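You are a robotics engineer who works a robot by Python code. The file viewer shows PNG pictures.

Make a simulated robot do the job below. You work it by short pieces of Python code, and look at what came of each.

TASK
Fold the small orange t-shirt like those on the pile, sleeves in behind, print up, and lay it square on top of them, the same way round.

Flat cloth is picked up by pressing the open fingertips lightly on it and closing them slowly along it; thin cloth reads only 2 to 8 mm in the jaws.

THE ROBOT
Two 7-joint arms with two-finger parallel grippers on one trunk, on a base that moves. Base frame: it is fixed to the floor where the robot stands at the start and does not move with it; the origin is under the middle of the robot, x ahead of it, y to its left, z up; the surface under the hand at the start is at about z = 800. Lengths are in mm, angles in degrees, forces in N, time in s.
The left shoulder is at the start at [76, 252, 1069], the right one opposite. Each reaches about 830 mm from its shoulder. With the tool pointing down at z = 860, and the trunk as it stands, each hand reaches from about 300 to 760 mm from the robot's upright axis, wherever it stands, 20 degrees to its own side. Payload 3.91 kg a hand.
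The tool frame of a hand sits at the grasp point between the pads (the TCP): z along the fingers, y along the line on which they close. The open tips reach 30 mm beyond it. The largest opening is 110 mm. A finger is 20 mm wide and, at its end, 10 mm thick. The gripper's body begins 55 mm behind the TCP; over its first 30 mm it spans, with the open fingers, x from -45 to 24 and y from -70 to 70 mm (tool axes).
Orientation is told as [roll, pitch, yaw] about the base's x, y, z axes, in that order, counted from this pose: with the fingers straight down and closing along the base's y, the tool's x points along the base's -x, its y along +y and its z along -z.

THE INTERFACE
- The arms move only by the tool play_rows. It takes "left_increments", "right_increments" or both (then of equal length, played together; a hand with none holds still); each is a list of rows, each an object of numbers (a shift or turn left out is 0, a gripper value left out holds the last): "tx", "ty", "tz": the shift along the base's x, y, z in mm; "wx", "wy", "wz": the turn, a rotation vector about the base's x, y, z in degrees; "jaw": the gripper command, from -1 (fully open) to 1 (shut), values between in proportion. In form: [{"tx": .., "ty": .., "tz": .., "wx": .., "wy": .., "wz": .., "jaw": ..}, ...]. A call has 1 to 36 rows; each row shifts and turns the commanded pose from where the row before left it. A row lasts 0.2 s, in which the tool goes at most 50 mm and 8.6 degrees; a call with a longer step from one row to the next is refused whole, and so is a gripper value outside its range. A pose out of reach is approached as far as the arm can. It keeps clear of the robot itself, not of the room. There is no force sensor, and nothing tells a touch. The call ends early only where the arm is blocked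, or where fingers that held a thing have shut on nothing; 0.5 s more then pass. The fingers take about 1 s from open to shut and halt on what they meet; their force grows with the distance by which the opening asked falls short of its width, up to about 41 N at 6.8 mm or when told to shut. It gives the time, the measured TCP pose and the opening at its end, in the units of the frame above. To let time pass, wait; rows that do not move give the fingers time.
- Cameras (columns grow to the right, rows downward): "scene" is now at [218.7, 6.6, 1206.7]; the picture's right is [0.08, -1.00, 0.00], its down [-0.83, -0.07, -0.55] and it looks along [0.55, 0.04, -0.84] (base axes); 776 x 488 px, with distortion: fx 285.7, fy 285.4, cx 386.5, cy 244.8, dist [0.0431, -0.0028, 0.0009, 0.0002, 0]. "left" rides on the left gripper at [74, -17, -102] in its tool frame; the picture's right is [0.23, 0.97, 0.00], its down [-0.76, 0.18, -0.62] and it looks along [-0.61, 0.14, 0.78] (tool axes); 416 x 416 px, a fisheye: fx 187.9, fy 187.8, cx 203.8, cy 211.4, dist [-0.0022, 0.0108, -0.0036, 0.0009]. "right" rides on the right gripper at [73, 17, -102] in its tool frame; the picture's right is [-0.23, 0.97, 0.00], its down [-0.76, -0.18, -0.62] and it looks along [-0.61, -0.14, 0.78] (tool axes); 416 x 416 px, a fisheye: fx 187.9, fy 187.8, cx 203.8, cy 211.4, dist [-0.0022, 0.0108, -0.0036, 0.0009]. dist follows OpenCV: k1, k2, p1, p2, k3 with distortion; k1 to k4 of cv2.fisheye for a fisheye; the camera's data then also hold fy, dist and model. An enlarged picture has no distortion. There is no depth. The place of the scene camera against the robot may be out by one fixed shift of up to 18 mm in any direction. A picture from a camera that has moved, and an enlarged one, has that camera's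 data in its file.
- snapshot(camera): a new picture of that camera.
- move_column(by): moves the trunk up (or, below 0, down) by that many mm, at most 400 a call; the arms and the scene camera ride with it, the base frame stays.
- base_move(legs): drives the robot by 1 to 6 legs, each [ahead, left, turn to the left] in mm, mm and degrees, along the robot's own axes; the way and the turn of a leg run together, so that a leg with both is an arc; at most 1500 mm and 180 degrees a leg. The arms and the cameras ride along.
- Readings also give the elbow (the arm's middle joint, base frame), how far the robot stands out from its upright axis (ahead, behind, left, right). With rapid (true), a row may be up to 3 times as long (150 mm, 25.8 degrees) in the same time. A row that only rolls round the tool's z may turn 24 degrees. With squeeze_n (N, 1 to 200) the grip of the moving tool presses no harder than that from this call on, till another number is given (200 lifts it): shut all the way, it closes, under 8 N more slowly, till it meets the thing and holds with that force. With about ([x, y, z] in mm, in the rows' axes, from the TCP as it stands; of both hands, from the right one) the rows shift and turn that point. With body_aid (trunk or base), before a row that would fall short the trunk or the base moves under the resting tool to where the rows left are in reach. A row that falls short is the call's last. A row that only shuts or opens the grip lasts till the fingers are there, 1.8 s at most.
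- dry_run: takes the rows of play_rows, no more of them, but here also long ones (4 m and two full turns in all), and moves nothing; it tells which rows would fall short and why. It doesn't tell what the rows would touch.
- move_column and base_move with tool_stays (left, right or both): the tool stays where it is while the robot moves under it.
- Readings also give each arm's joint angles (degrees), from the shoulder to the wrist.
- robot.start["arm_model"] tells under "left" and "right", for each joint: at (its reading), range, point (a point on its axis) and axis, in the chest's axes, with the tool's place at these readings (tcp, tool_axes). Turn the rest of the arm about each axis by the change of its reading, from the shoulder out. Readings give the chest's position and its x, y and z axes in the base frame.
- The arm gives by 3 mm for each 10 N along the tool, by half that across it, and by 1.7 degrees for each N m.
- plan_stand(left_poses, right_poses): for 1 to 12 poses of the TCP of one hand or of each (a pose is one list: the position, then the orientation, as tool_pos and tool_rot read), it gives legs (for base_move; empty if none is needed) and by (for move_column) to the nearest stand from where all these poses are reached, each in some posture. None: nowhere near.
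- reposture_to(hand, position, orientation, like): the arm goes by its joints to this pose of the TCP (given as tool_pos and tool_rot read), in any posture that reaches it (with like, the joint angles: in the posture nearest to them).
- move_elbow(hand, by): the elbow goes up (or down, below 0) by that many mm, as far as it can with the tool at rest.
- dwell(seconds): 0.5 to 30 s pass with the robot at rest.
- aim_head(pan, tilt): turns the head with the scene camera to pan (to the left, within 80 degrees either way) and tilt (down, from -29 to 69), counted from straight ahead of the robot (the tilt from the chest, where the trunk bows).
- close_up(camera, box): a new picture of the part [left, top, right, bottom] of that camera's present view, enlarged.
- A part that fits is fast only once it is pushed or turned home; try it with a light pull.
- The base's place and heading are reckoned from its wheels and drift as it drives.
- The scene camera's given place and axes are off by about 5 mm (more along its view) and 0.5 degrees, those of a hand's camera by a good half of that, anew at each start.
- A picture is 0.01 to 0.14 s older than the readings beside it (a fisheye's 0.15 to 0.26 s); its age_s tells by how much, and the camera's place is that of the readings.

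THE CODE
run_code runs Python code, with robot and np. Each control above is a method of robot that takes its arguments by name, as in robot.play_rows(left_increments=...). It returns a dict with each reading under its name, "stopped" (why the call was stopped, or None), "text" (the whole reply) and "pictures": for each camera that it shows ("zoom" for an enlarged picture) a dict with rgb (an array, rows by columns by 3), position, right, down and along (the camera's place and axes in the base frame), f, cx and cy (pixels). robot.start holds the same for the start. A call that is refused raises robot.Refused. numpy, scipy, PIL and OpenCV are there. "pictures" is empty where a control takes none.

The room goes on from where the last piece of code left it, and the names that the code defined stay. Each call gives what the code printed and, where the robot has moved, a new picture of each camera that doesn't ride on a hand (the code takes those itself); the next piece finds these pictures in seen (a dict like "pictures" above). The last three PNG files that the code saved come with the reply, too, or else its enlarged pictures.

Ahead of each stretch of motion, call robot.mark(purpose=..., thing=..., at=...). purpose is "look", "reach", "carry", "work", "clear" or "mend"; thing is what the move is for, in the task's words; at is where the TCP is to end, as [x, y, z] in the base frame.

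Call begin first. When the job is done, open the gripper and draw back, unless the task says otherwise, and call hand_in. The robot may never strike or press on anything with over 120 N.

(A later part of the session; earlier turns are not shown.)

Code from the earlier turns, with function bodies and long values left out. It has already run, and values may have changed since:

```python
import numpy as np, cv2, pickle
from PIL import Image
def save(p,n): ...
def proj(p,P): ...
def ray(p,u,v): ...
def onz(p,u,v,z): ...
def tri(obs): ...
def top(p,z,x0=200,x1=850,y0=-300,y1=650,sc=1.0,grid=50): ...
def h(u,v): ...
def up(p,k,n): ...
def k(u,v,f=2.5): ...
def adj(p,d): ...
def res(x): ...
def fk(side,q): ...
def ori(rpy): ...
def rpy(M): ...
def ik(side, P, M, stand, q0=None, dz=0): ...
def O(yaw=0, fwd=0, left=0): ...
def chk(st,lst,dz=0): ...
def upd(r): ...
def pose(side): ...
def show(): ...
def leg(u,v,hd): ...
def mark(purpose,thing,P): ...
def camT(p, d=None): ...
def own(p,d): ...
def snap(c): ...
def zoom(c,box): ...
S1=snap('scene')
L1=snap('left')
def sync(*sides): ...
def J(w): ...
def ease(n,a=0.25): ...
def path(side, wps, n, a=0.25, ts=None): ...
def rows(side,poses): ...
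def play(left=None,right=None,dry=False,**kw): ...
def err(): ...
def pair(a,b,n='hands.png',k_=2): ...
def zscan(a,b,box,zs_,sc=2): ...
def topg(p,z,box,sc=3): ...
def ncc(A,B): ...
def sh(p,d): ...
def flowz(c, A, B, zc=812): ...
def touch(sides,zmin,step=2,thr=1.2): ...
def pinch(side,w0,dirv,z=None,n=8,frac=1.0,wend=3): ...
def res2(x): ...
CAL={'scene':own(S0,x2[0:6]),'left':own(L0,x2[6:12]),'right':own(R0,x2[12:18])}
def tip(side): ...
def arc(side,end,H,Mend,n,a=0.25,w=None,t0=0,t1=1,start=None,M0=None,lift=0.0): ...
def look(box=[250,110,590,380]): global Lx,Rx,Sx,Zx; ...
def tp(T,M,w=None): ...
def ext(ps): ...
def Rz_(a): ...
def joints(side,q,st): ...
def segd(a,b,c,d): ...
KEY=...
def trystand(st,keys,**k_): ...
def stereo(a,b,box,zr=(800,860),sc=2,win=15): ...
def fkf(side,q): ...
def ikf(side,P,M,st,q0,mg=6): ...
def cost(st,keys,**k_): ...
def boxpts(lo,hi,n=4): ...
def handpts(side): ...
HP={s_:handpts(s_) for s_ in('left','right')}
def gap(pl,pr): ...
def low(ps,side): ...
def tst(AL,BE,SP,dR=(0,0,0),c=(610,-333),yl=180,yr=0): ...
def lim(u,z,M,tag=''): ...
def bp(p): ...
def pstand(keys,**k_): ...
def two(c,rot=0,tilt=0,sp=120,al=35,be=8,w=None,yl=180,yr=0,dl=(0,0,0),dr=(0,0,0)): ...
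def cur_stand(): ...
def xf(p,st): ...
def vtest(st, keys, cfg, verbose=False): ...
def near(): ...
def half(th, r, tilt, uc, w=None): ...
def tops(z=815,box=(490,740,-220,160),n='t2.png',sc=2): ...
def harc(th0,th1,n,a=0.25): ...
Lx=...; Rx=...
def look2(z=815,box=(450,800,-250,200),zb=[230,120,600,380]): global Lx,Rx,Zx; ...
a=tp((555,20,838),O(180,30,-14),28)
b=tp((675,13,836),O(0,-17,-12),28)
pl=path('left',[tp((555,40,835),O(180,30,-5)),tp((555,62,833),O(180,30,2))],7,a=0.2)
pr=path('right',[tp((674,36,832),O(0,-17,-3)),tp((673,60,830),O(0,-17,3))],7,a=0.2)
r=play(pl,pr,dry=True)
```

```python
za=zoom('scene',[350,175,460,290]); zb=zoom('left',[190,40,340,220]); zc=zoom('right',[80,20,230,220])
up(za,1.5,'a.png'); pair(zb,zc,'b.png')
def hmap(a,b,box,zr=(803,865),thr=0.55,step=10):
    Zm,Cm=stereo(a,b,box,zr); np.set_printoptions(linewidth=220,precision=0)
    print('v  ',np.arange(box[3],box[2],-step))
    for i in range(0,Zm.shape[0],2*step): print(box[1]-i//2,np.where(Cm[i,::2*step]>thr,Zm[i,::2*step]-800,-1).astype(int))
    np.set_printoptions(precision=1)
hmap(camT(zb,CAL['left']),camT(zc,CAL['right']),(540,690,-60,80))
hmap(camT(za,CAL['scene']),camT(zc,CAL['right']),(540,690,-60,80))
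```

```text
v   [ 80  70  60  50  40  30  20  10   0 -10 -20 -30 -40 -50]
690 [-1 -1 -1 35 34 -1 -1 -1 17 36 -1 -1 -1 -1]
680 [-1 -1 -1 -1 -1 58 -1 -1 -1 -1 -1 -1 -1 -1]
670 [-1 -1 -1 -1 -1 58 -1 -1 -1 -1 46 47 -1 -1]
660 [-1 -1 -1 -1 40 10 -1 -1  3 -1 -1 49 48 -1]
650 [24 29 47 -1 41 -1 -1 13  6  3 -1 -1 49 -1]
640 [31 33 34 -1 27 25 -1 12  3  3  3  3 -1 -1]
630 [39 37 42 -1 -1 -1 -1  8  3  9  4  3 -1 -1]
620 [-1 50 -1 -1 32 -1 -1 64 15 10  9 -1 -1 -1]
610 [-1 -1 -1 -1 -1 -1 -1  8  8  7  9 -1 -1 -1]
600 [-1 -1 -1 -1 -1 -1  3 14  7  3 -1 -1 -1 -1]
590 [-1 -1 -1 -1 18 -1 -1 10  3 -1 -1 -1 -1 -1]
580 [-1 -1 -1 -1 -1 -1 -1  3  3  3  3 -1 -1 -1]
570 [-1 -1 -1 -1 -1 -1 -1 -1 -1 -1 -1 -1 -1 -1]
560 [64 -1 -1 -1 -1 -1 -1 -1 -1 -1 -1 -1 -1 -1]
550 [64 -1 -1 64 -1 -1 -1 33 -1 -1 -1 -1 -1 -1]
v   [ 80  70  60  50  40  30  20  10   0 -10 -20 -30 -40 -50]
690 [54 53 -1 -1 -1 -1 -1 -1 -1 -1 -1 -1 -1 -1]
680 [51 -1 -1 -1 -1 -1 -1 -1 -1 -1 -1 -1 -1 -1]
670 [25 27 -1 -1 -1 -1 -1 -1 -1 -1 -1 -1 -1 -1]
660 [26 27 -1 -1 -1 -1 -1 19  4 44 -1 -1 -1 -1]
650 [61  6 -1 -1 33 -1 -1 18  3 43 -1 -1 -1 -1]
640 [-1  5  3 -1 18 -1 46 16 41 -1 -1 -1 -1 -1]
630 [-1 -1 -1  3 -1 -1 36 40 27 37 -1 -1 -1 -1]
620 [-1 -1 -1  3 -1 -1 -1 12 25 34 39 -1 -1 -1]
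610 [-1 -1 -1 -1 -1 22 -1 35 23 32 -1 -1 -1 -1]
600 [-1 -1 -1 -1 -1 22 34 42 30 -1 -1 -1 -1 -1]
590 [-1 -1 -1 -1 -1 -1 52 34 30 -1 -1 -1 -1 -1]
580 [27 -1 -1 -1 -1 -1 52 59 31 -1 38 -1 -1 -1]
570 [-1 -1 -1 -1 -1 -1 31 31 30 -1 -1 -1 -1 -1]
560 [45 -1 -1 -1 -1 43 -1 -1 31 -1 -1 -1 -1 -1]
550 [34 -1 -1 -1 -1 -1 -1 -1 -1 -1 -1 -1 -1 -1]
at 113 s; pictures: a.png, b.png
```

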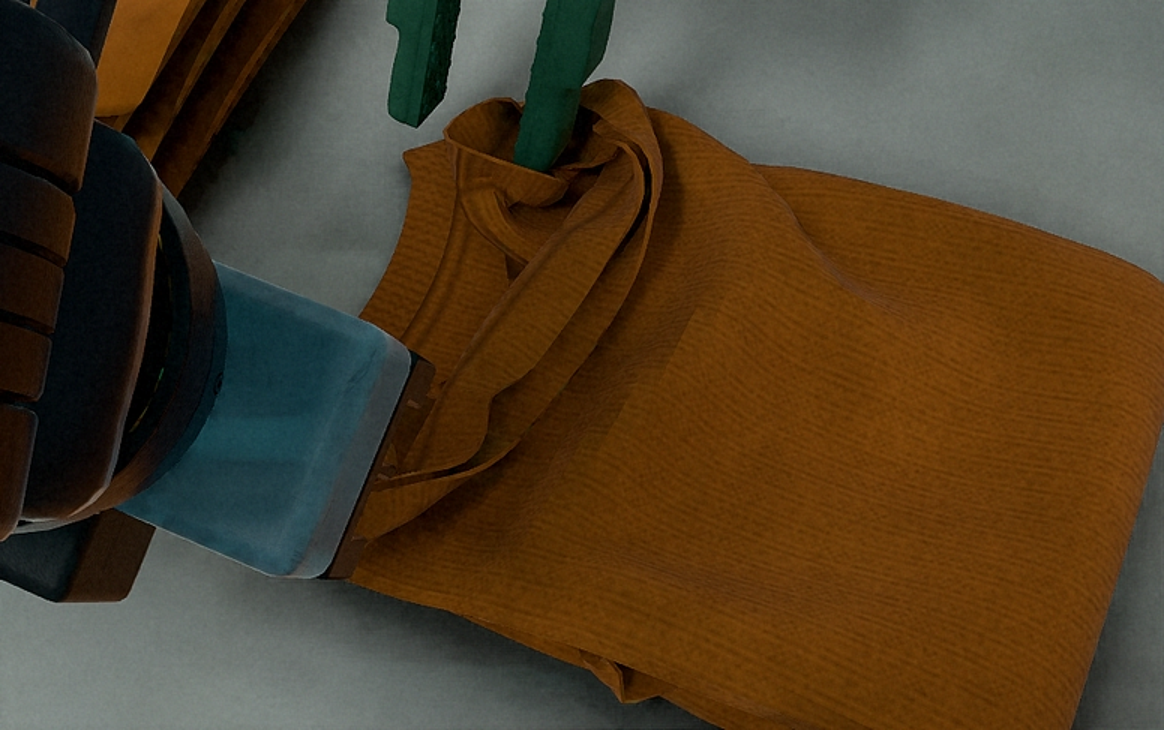

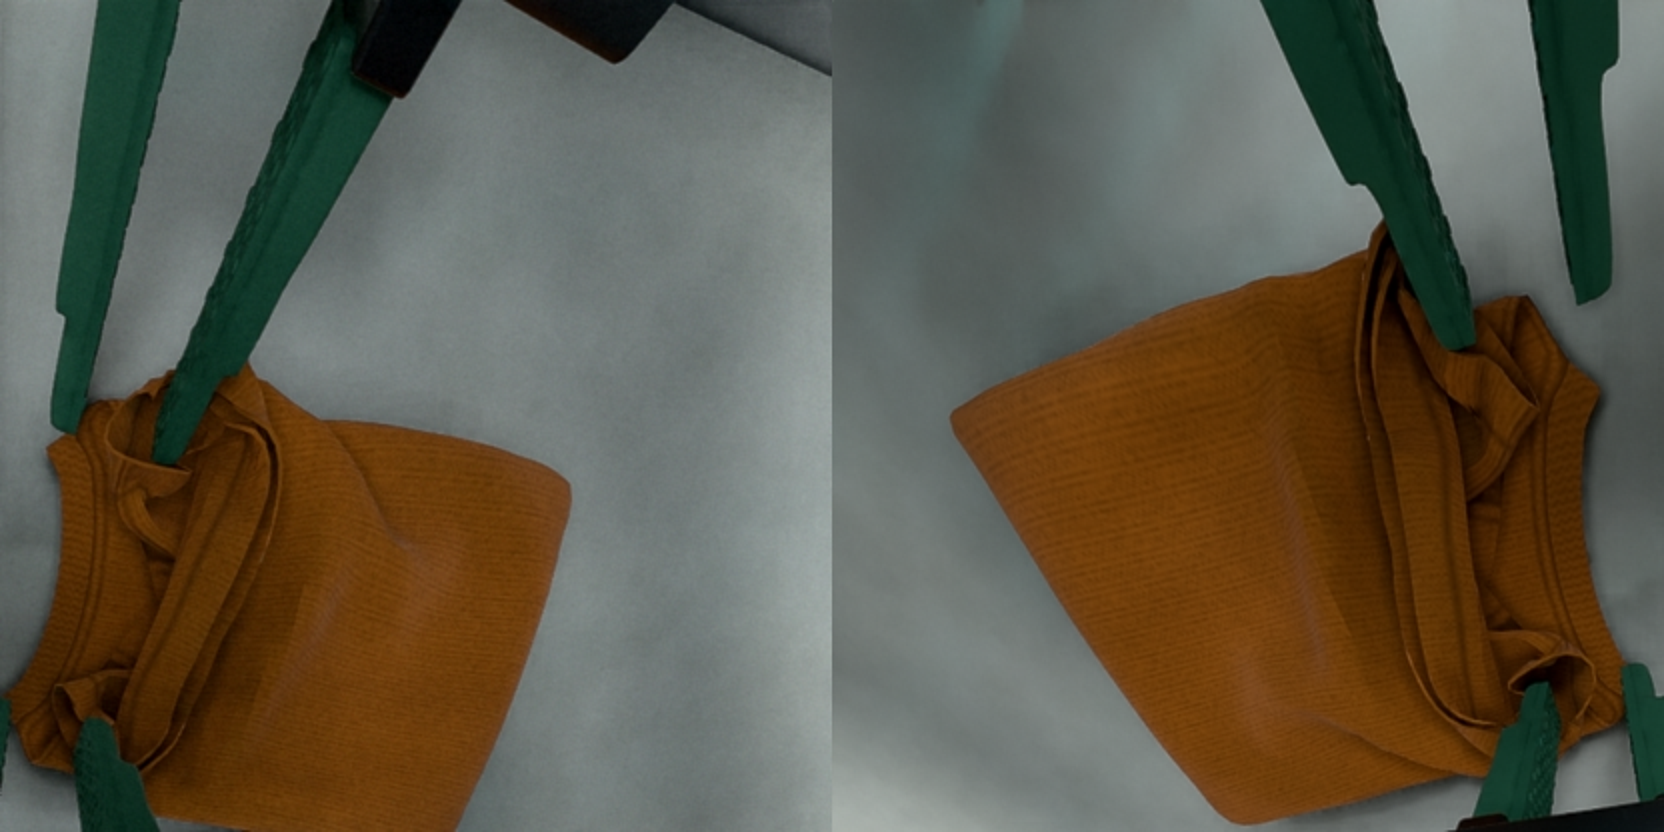

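```python
pl=path('left',[tp((554,80,833),O(180,30,6)),tp((554,90,848),O(180,30,8)),tp((552,70,878),O(180,31,8))],8,a=0.2); pr=path('right',[tp((673,78,831),O(0,-17,7)),tp((673,88,846),O(0,-17,9)),tp((670,68,878),O(0,-17,8))],8,a=0.2)
r=play(pl,pr,dry=True)
if 'every row' in r['text']:
    mark('clear','hem of the t-shirt',pl[-1][0])
    play(pl+[pl[-1]],pr+[pr[-1]]); err(); look2(); up(zoom('scene',[340,175,510,315]),1.5,'a.png')
```

```text
left_increments 8 max step 12.2 2.5
right_increments 8 max step 12.4 2.6
every row is in reach
left meas-cmd [0.6 0.8 0.1] [ 0.2 -0.1  0.1] w 27.5
right meas-cmd [ 0.3  0.5 -0.3] [ 0.3 -0.  -0. ] w 27.8
at 115 s; pictures: scene, hands.png, t1.png, a.png
```

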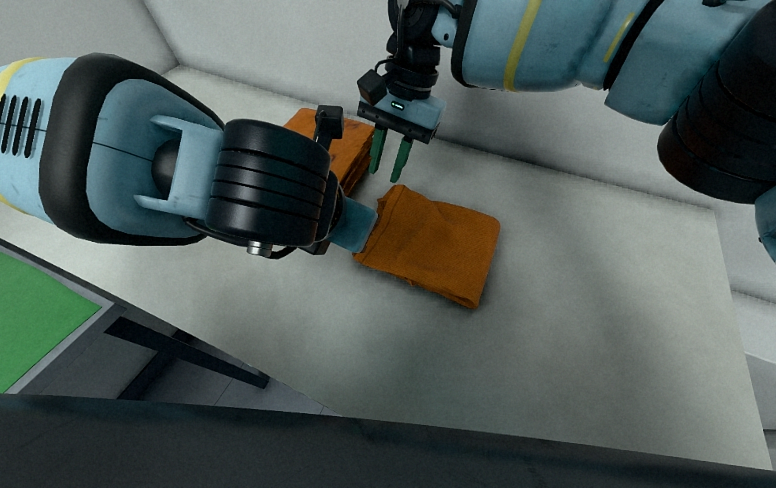

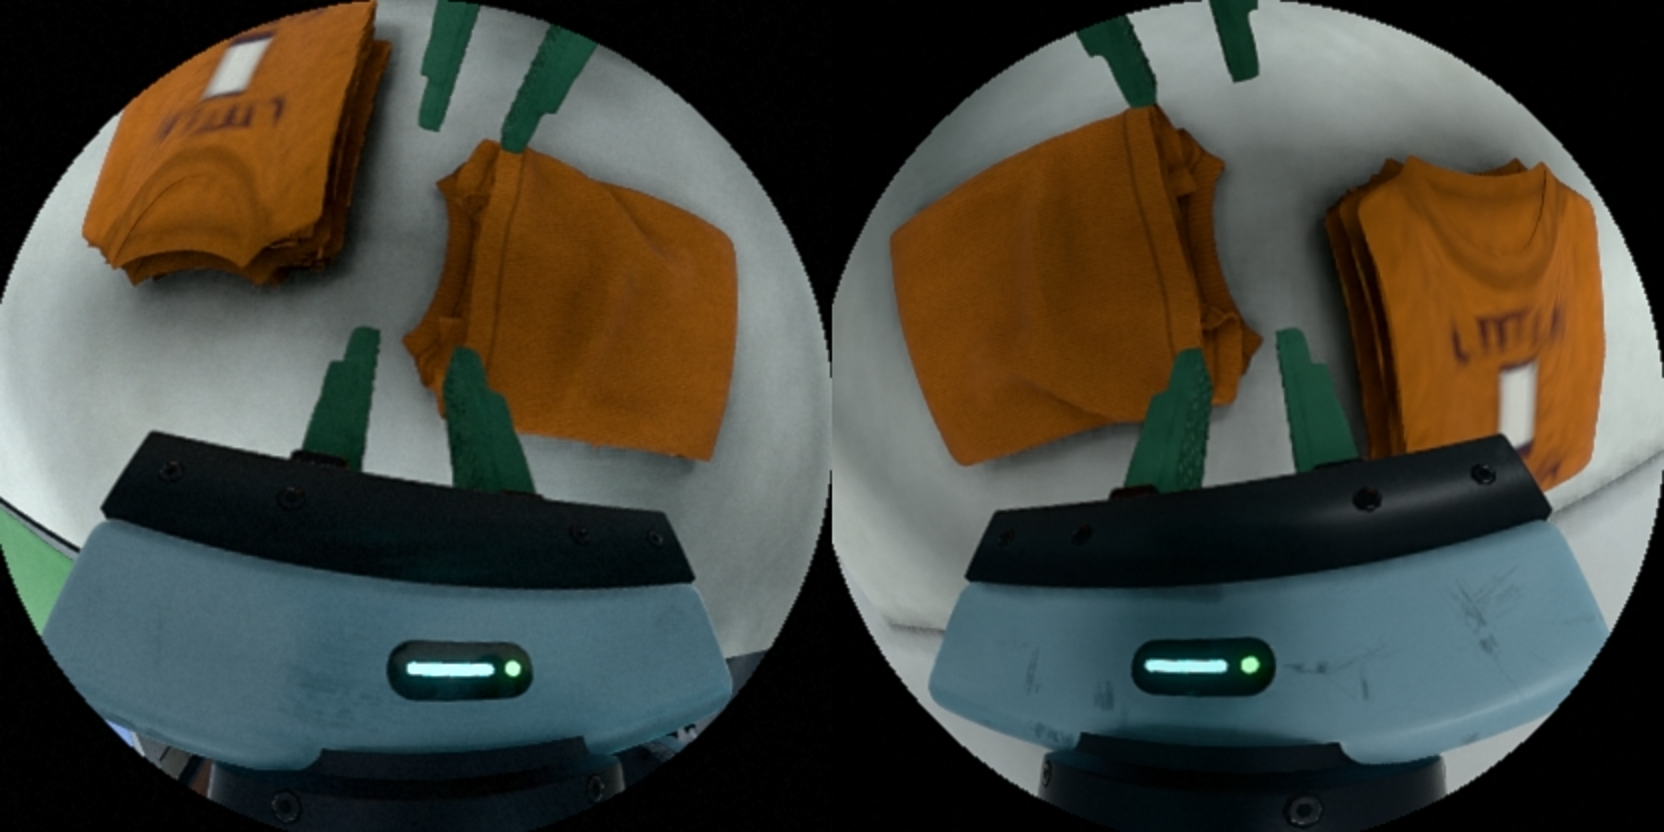

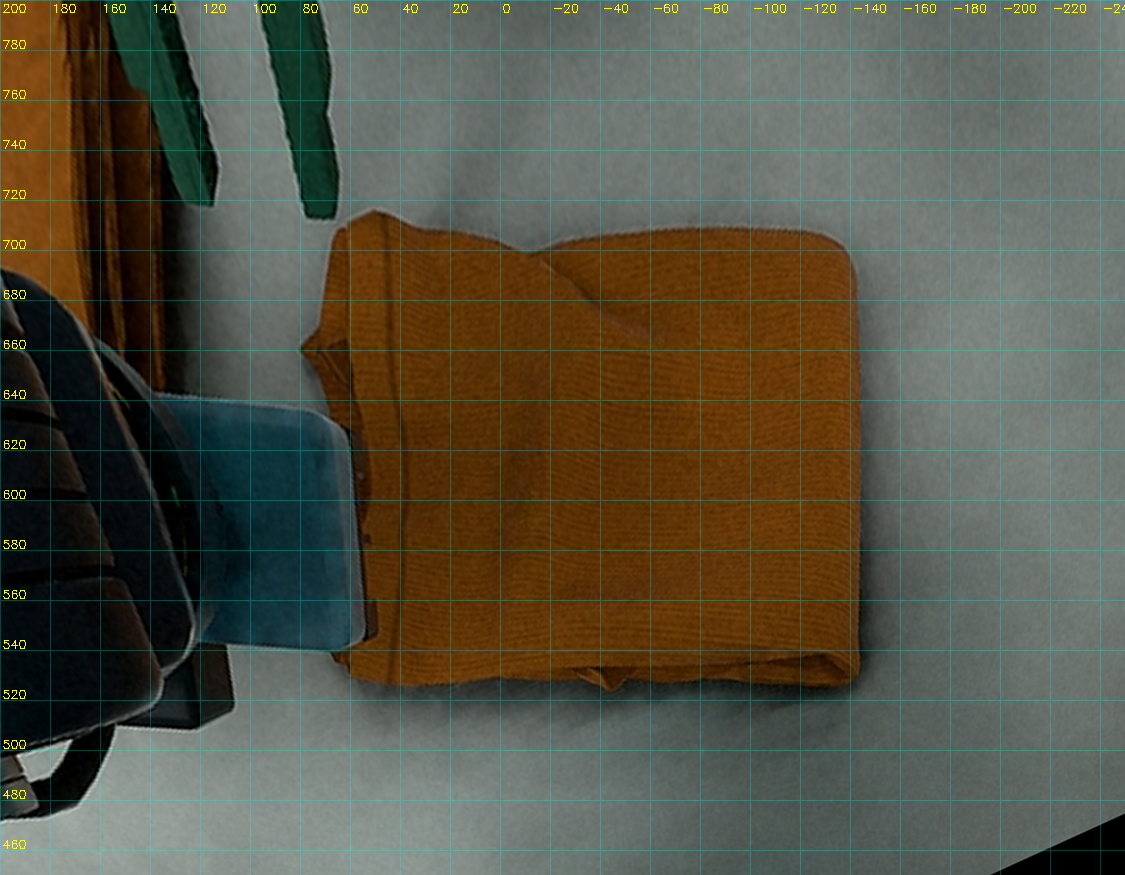

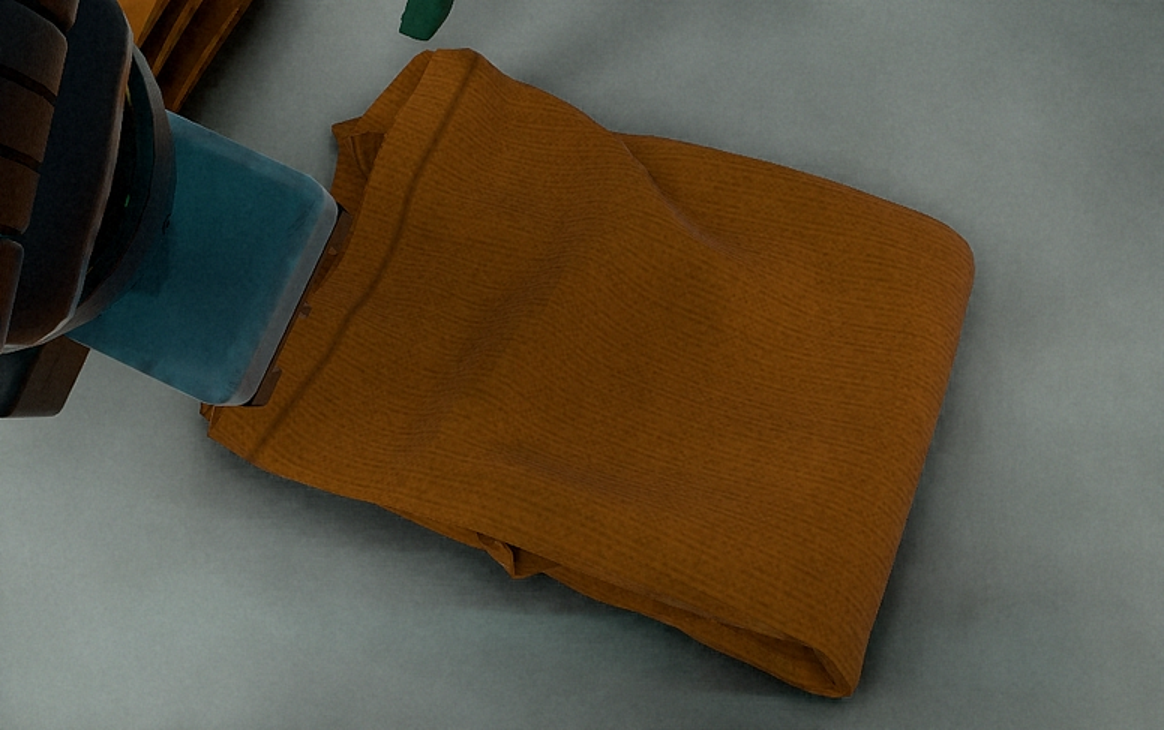

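```python
PLc,PRc=camT(Lx,CAL['left']),camT(Rx,CAL['right'])
Image.fromarray(np.hstack([top(PLc,863,540,840,90,360,sc=2.7,grid=20),top(PRc,863,540,840,90,360,sc=2.7,grid=20)])).save('t2.png')
Image.fromarray(np.hstack([top(camT(S1,CAL['scene']),863,540,840,90,360,sc=2.7,grid=20),top(camT(L1,CAL['left']),863,540,840,90,360,sc=2.7,grid=20)])).save('t3.png')
hmap(camT(L1,CAL['left']),camT(S1,CAL['scene']),(580,800,130,320),zr=(845,885),step=20,thr=.5)
za=zoom('scene',[340,175,510,315]); zb=zoom('left',[190,50,390,250])
hmap(camT(za,CAL['scene']),camT(zb,CAL['left']),(520,700,-150,80),zr=(803,860),step=10,thr=.5)
```

```text
v   [320 300 280 260 240 220 200 180 160 140]
800 [64 69 45 53 -1 -1 -1 -1 60 69]
780 [58 -1 67 63 66 66 68 69 79 61]
760 [68 73 68 63 59 59 65 70 71 -1]
740 [-1 73 -1 -1 63 63 66 -1 71 71]
720 [-1 55 -1 66 66 67 68 -1 -1 73]
700 [-1 63 71 65 60 61 63 -1 -1 73]
680 [-1 -1 58 66 66 66 68 67 72 73]
660 [-1 -1 59 -1 63 63 63 68 69 72]
640 [-1 -1 -1 63 58 55 57 75 70 72]
620 [67 70 -1 64 60 60 59 -1 71 69]
600 [-1 -1 45 63 52 53 53 -1 61 -1]
v   [  80   70   60   50   40   30   20   10    0  -10  -20  -30  -40  -50  -60  -70  -80  -90 -100 -110 -120 -130 -140]
700 [24 -1 -1 10 16 49 -1 -1 -1 37 36 -1 -1 -1 -1 -1 -1 -1 -1 -1 -1 -1 -1]
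690 [-1 -1  8  4 14 -1 -1 -1 -1 -1 -1 -1 -1 -1 -1 -1 -1 -1 -1 -1 -1 -1 -1]
680 [-1 -1  3 -1 16 -1 -1 -1 -1 -1 -1 -1 -1 -1 -1 -1 -1 -1 -1 -1 -1 -1 -1]
670 [-1 -1 -1 -1 12 51 -1 -1 -1 -1 -1 -1 -1 -1 -1 -1 -1 -1 -1 -1 -1 -1 -1]
660 [-1 -1 -1 52 51 50 -1 -1 -1 -1 -1 -1 -1 -1 -1 -1 -1 -1 -1 -1 -1 -1 33]
650 [-1 -1 -1 -1 49 48 -1 -1 -1 -1 -1 -1 -1 -1 -1 -1 -1 -1 -1 -1 -1 -1 33]
640 [31 31 -1 44 45 44 -1 -1 -1 -1 -1 -1 -1 -1 -1 -1 -1 -1 -1 -1 -1 -1 33]
630 [-1 -1 -1 42 42 42 -1 -1 -1 -1 -1 -1 -1 -1 -1 -1 -1 -1 -1 -1 -1 -1 -1]
620 [-1 -1 -1 -1 38 37 -1 -1 -1 -1 -1 -1 -1 -1 -1 -1 -1 -1 -1 -1 -1 -1 34]
610 [-1 -1 -1 -1 33 32 -1 -1 -1 -1 -1 -1 -1 -1 -1 -1 -1 -1 -1 -1 -1 -1 34]
600 [-1 -1 33 33 31 32 -1 -1 -1 -1 -1 -1 -1 -1 -1 -1 -1 -1 -1 -1 -1 -1 34]
590 [-1 -1 -1 31 33 34 -1 -1 -1 -1 -1 -1 -1 -1 -1 -1 -1 -1 -1 -1 -1 -1 34]
580 [-1 -1 -1 59 37 37 -1 -1 -1 -1 -1 -1 -1 -1 -1 -1 -1 -1 -1 -1 -1 -1 34]
570 [-1 -1 28 -1 -1 38 -1 -1 -1 -1 -1 -1 -1 -1 -1 -1 -1 -1 -1 -1 -1 -1 34]
560 [-1 -1 -1  3 -1 -1 -1 -1 -1 -1 -1 -1 -1 -1 -1 -1 -1 -1 -1 -1 -1 -1 34]
550 [-1 -1 23 26 -1 -1 -1 -1 -1 -1 -1 -1 -1 -1 -1 -1 -1 -1 -1 -1 -1 -1 31]
540 [-1 -1 -1 -1 -1 -1 -1 -1 -1 -1 -1 -1 -1 -1 -1 -1 -1  9  7  5 25 24 34]
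530 [-1 -1 -1 -1 -1 -1 -1 -1 -1 19 16 15 -1 -1 13 11 11 10  8  7  5  3  5]
at 115 s; pictures: t2.png, t3.png
```

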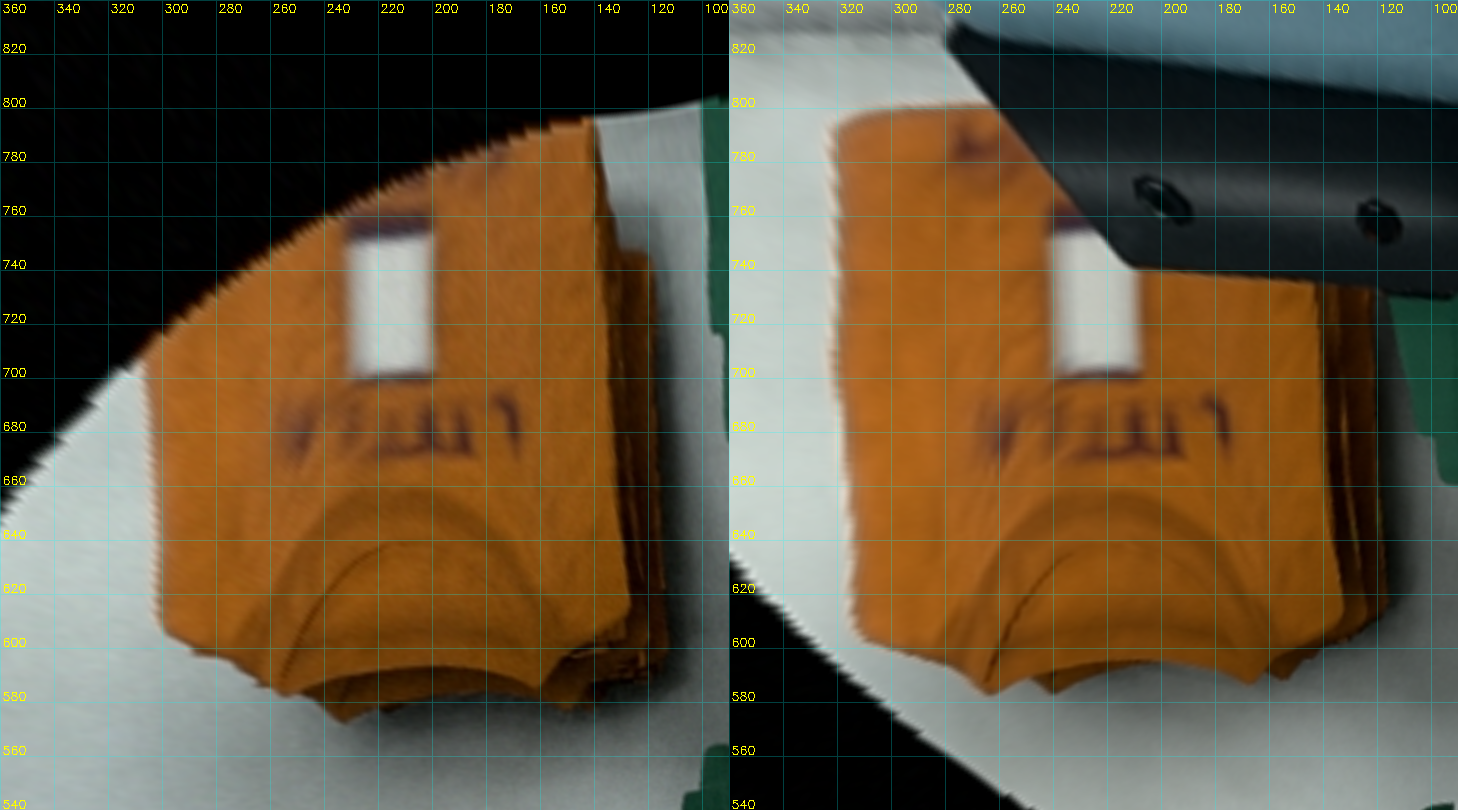

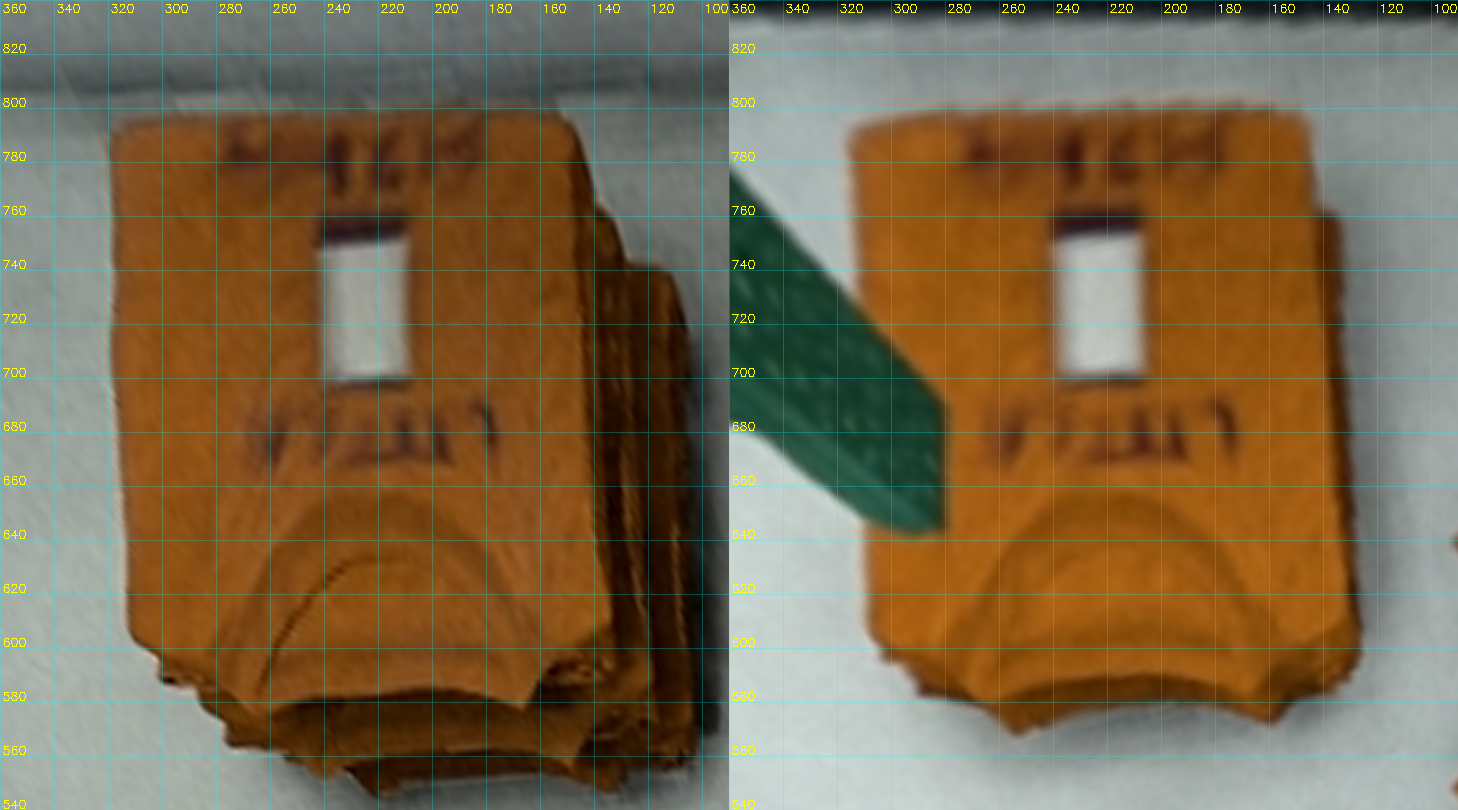

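```python
CF=dict(yl=180,yr=0,al=33,be=18,sp=106)
print(gap(*[[p] for p in two((0,0,0),**CF)]))
KEY.update({'G0':((611,-134,850),0,9),'G1':((611,-134,812),0,9),'G2':((611,-115,812),0,22),'L1':((608,-70,920),0,18),'F2':((595,10,1015),0,12),'R1':((545,-10,1018),-35,10),'R2':((500,-44,1018),-70,10),
 'F4':((535,218,1018),-88,10),'P1':((680,222,985),-88,0),'P2':((770,226,895),-88,-12),'P3':((805,227,895),-88,0)})
def dtest(keys,cfg):
    ps=[two(*KEY[n],**cfg) for n in keys]; r=robot.dry_run(left_increments=rows('left',[p[0] for p in ps]),right_increments=rows('right',[p[1] for p in ps])); print(r['text']); return ps
ps=dtest(['G0','G1','G2','L1','F2','R1','R2'],CF)
print([ (low([p[0]],'left'),low([p[1]],'right')) for p in ps[:3]])
for st in [(160,222,2),(160,200,2),(175,222,2),(145,222,2)]: print(st,vtest(st,['F4','P1','P2','P3'],CF))
for n in ('P2','P3'):
    a,b=two(*KEY[n],**CF); print(n,(HP['left']@a[1].T+a[0]).max(0),(HP['right']@b[1].T+b[0]).max(0),low([a],'left'),low([b],'right'))
```

```text
[33.]
every row is in reach
[(885, 905), (847, 867), (829, 848)]
(160, 222, 2) ok
(160, 200, 2) ok
(175, 222, 2) ok
(145, 222, 2) ok
P2 [ 862.5  466.6 1149.8] [ 873.5  232.3 1169.1] 926 946
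P3 [ 872.2  466.2 1145.9] [ 879.9  232.2 1165.7] 942 962
at 115 s; pictures: scene
```

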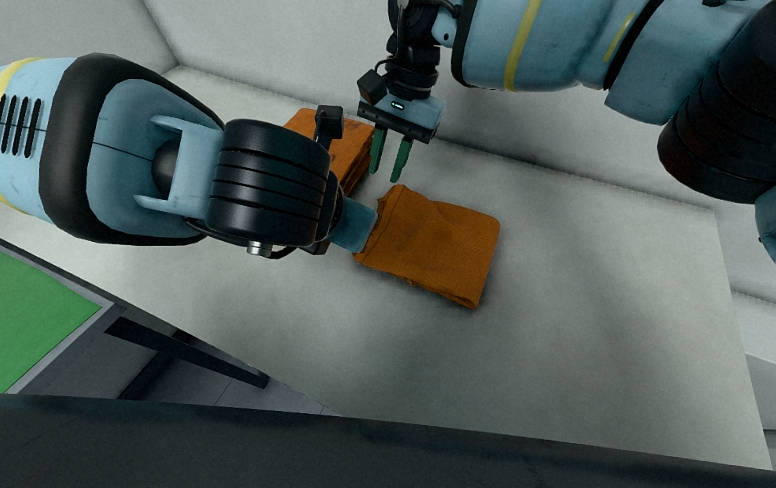

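```python
a,b=two((611,-136,846),0,9,w=50,**CF); a1,b1=two((611,-80,872),0,9,w=50,**CF)
pl=path('left',[a1,a],11); pr=path('right',[b1,b],11); print(gap(pl,pr).min())
mark('reach','fold edge of the folded t-shirt',pl[-1][0])
play(pl+[pl[-1]],pr+[pr[-1]]); err(); show(); look2(); tops(820,(490,740,-210,-20),sc=3.8)
```

```text
33.0
left meas-cmd [0.3 0.3 0.2] [0.2 0.  0.2] w 49.6
right meas-cmd [ 0.2  0.9 -1. ] [ 0.  -0.1 -0.2] w 49.9
left [ 542.  -139.6  871.1] z [0.54, 0.14, -0.83] rpyT [-10.9  32.5 174.3] w 49.6 [120.8, -6.2, -96.5, 113.9, -124.6, 98.9, 97.0]
right [ 673.5 -139.5  873.2] z [-0.31, 0.15, -0.94] rpyT [ 9.5 17.7  2.7] w 49.9 [131.4, 36.9, -106.3, 94.8, -63.0, 75.5, -109.8]
base T [ 148.1 -171.2] 19.8 t 117.9 stopped None chest [246.6, -61.3, 1079.4]
at 118 s; pictures: scene, hands.png, t1.png, t2.png
```

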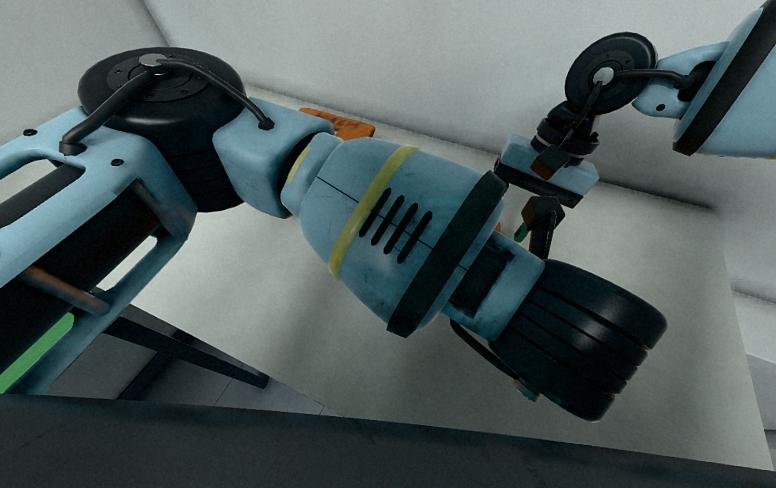

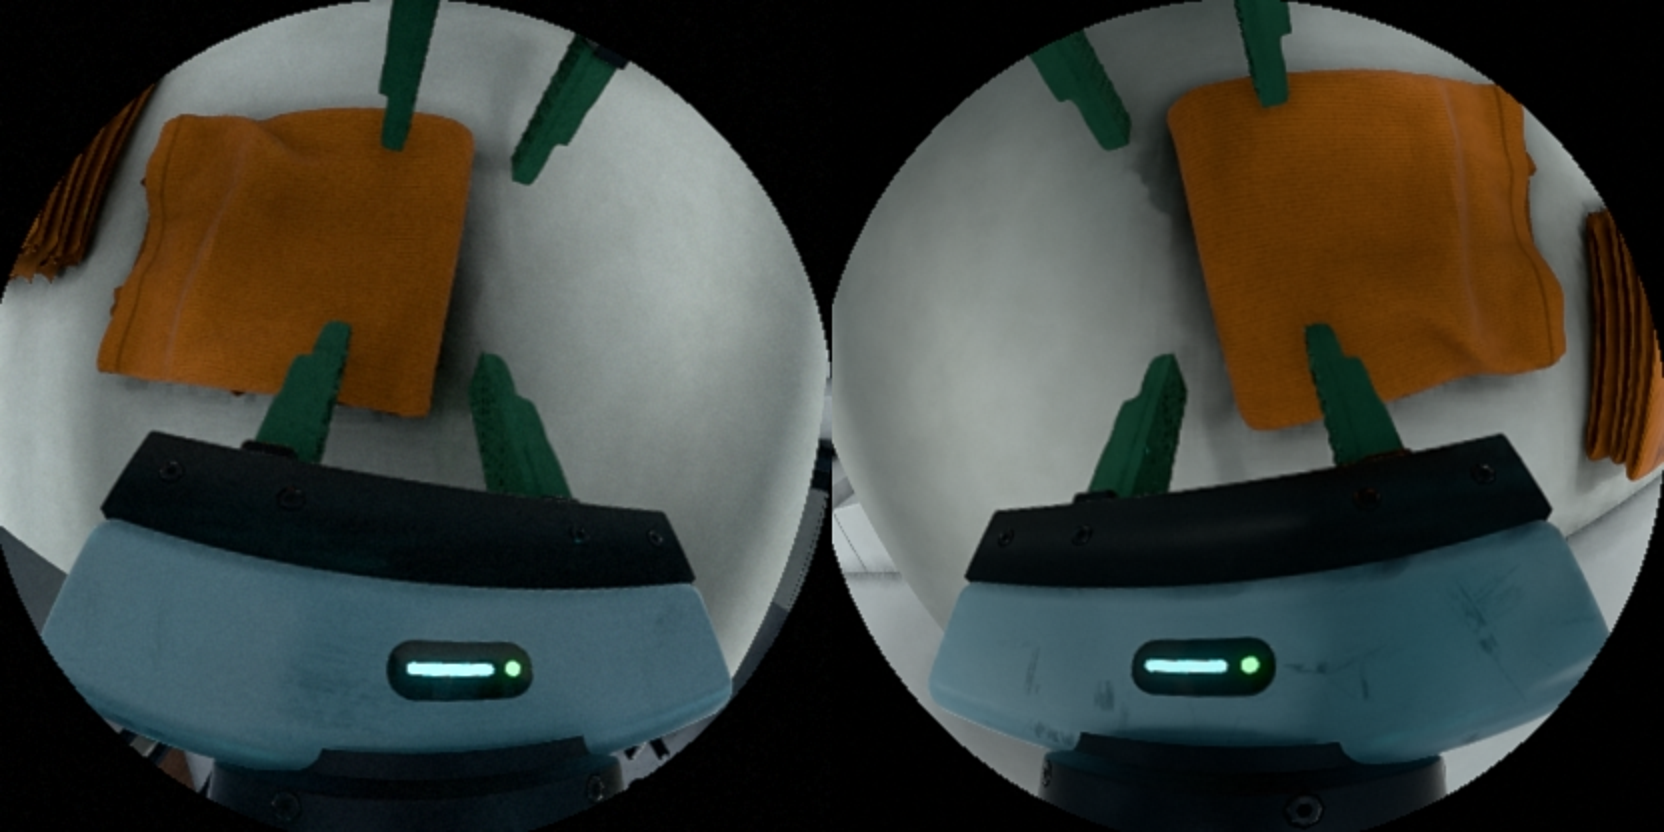

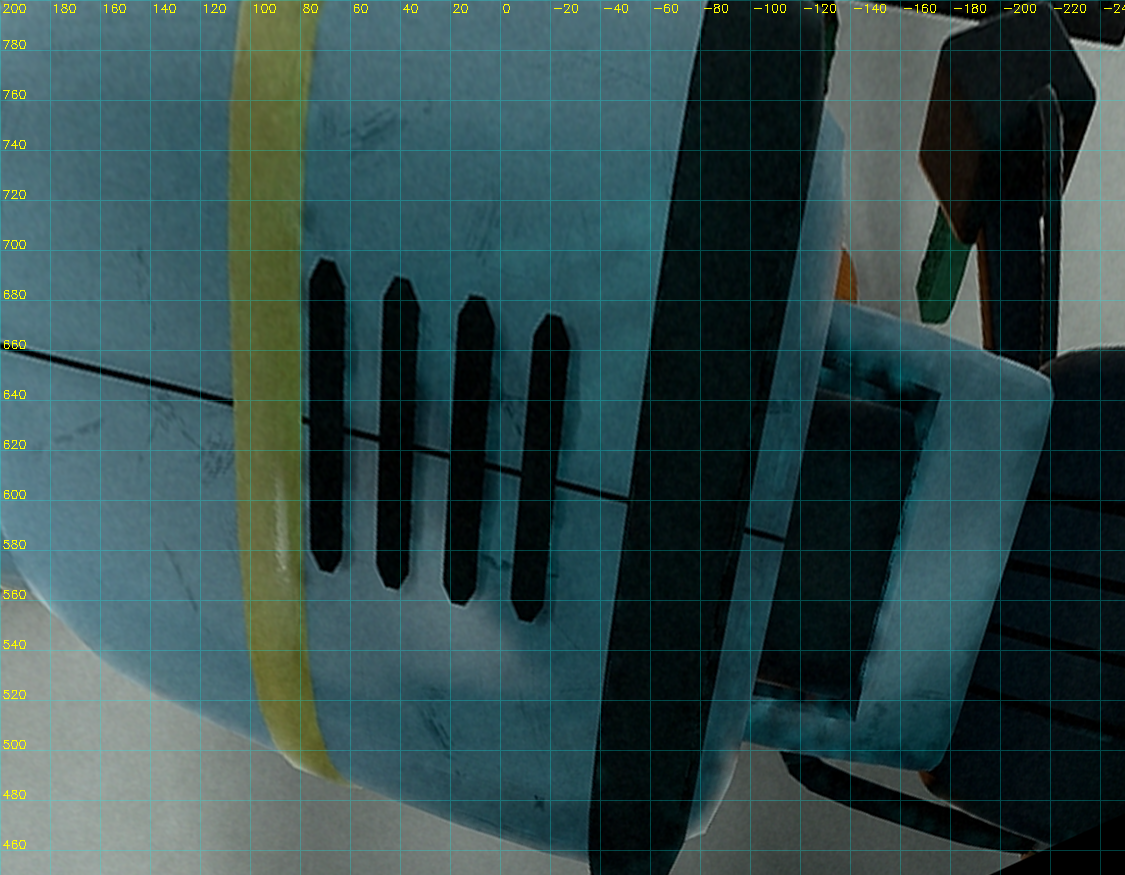

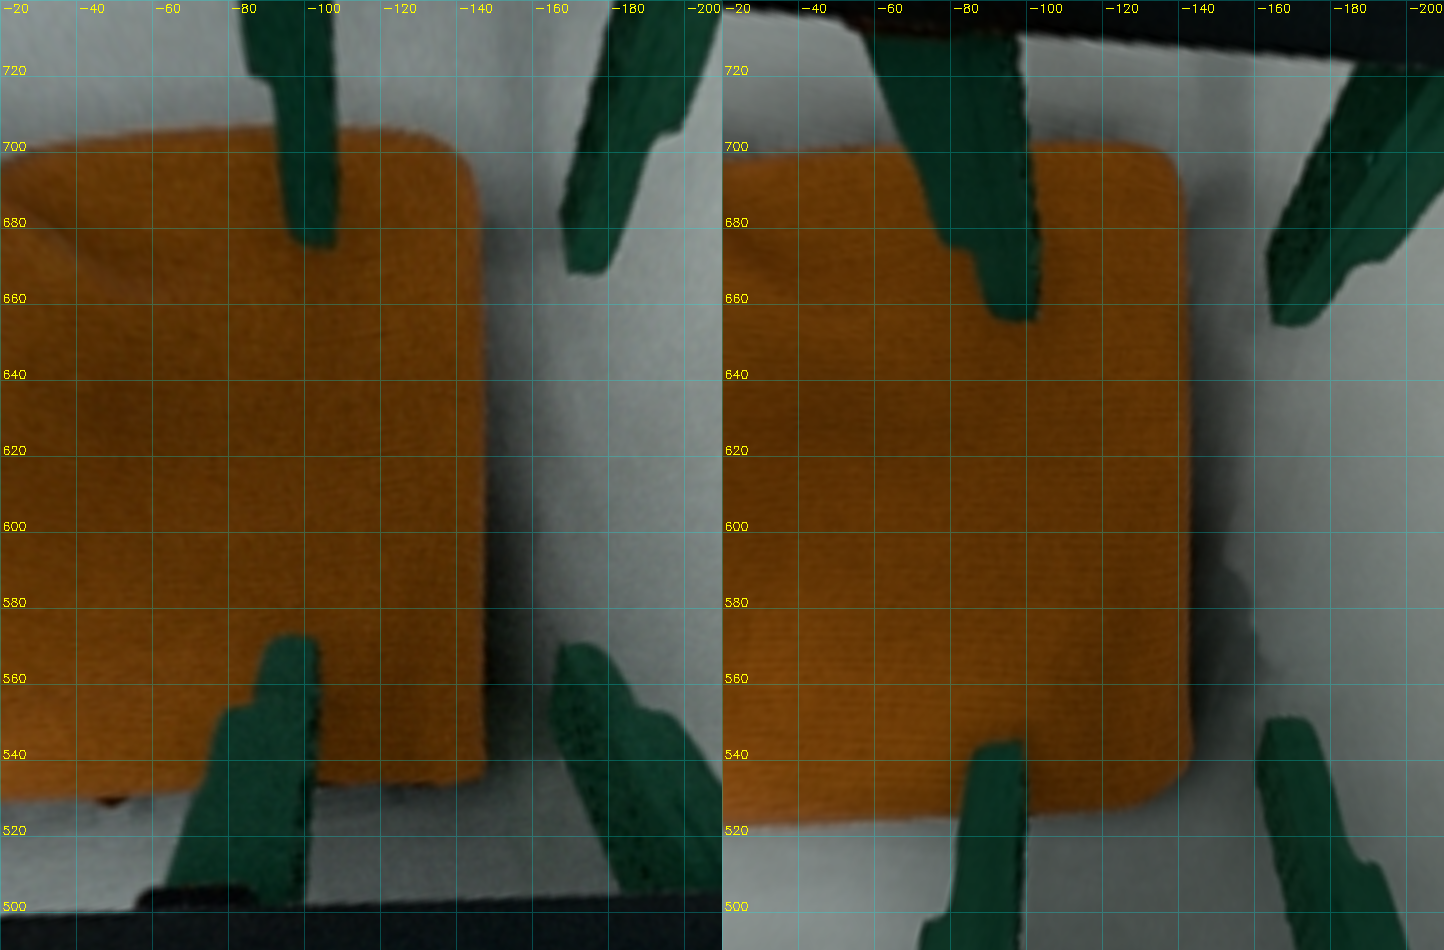

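```python
a,b=two((615,-137,814),0,9,dl=(0,-2,-0.5),dr=(0,2,1.5),**CF)
mark('reach','fold edge of the folded t-shirt',a[0]-[0,0,4])
play(path('left',[a],6),path('right',[b],6)); err()
touch(['left','right'],826,thr=1.3,step=1.8); err(); print(tip('left'),tip('right'))
Lx=snap('left');Rx=snap('right'); pair(Lx,Rx,'a.png'); near()
```

```text
left meas-cmd [0.1 0.4 0.6] [0.2 0.  0.2] w 49.6
right meas-cmd [ 0.   0.4 -0.4] [-0.  -0.1 -0.2] w 49.9
left cmd z 836.6 meas 837.4 lag 0.8
right cmd z 841.9 meas 841.8 lag -0.1
left cmd z 834.8 meas 836.1 lag 1.3
right cmd z 840.1 meas 841.0 lag 0.9
right cmd z 838.3 meas 841.0 lag 2.7
left meas-cmd [-0.4  0.5  1.4] [ 0.3 -0.1  0.2] w 49.6
right meas-cmd [-0.   0.9  2.7] [ 0.1 -0.2 -0.2] w 49.9
[ 562.  -139.   809.9] [ 668.  -135.   810.1]
at 122 s; pictures: scene, a.png, hands.png
```

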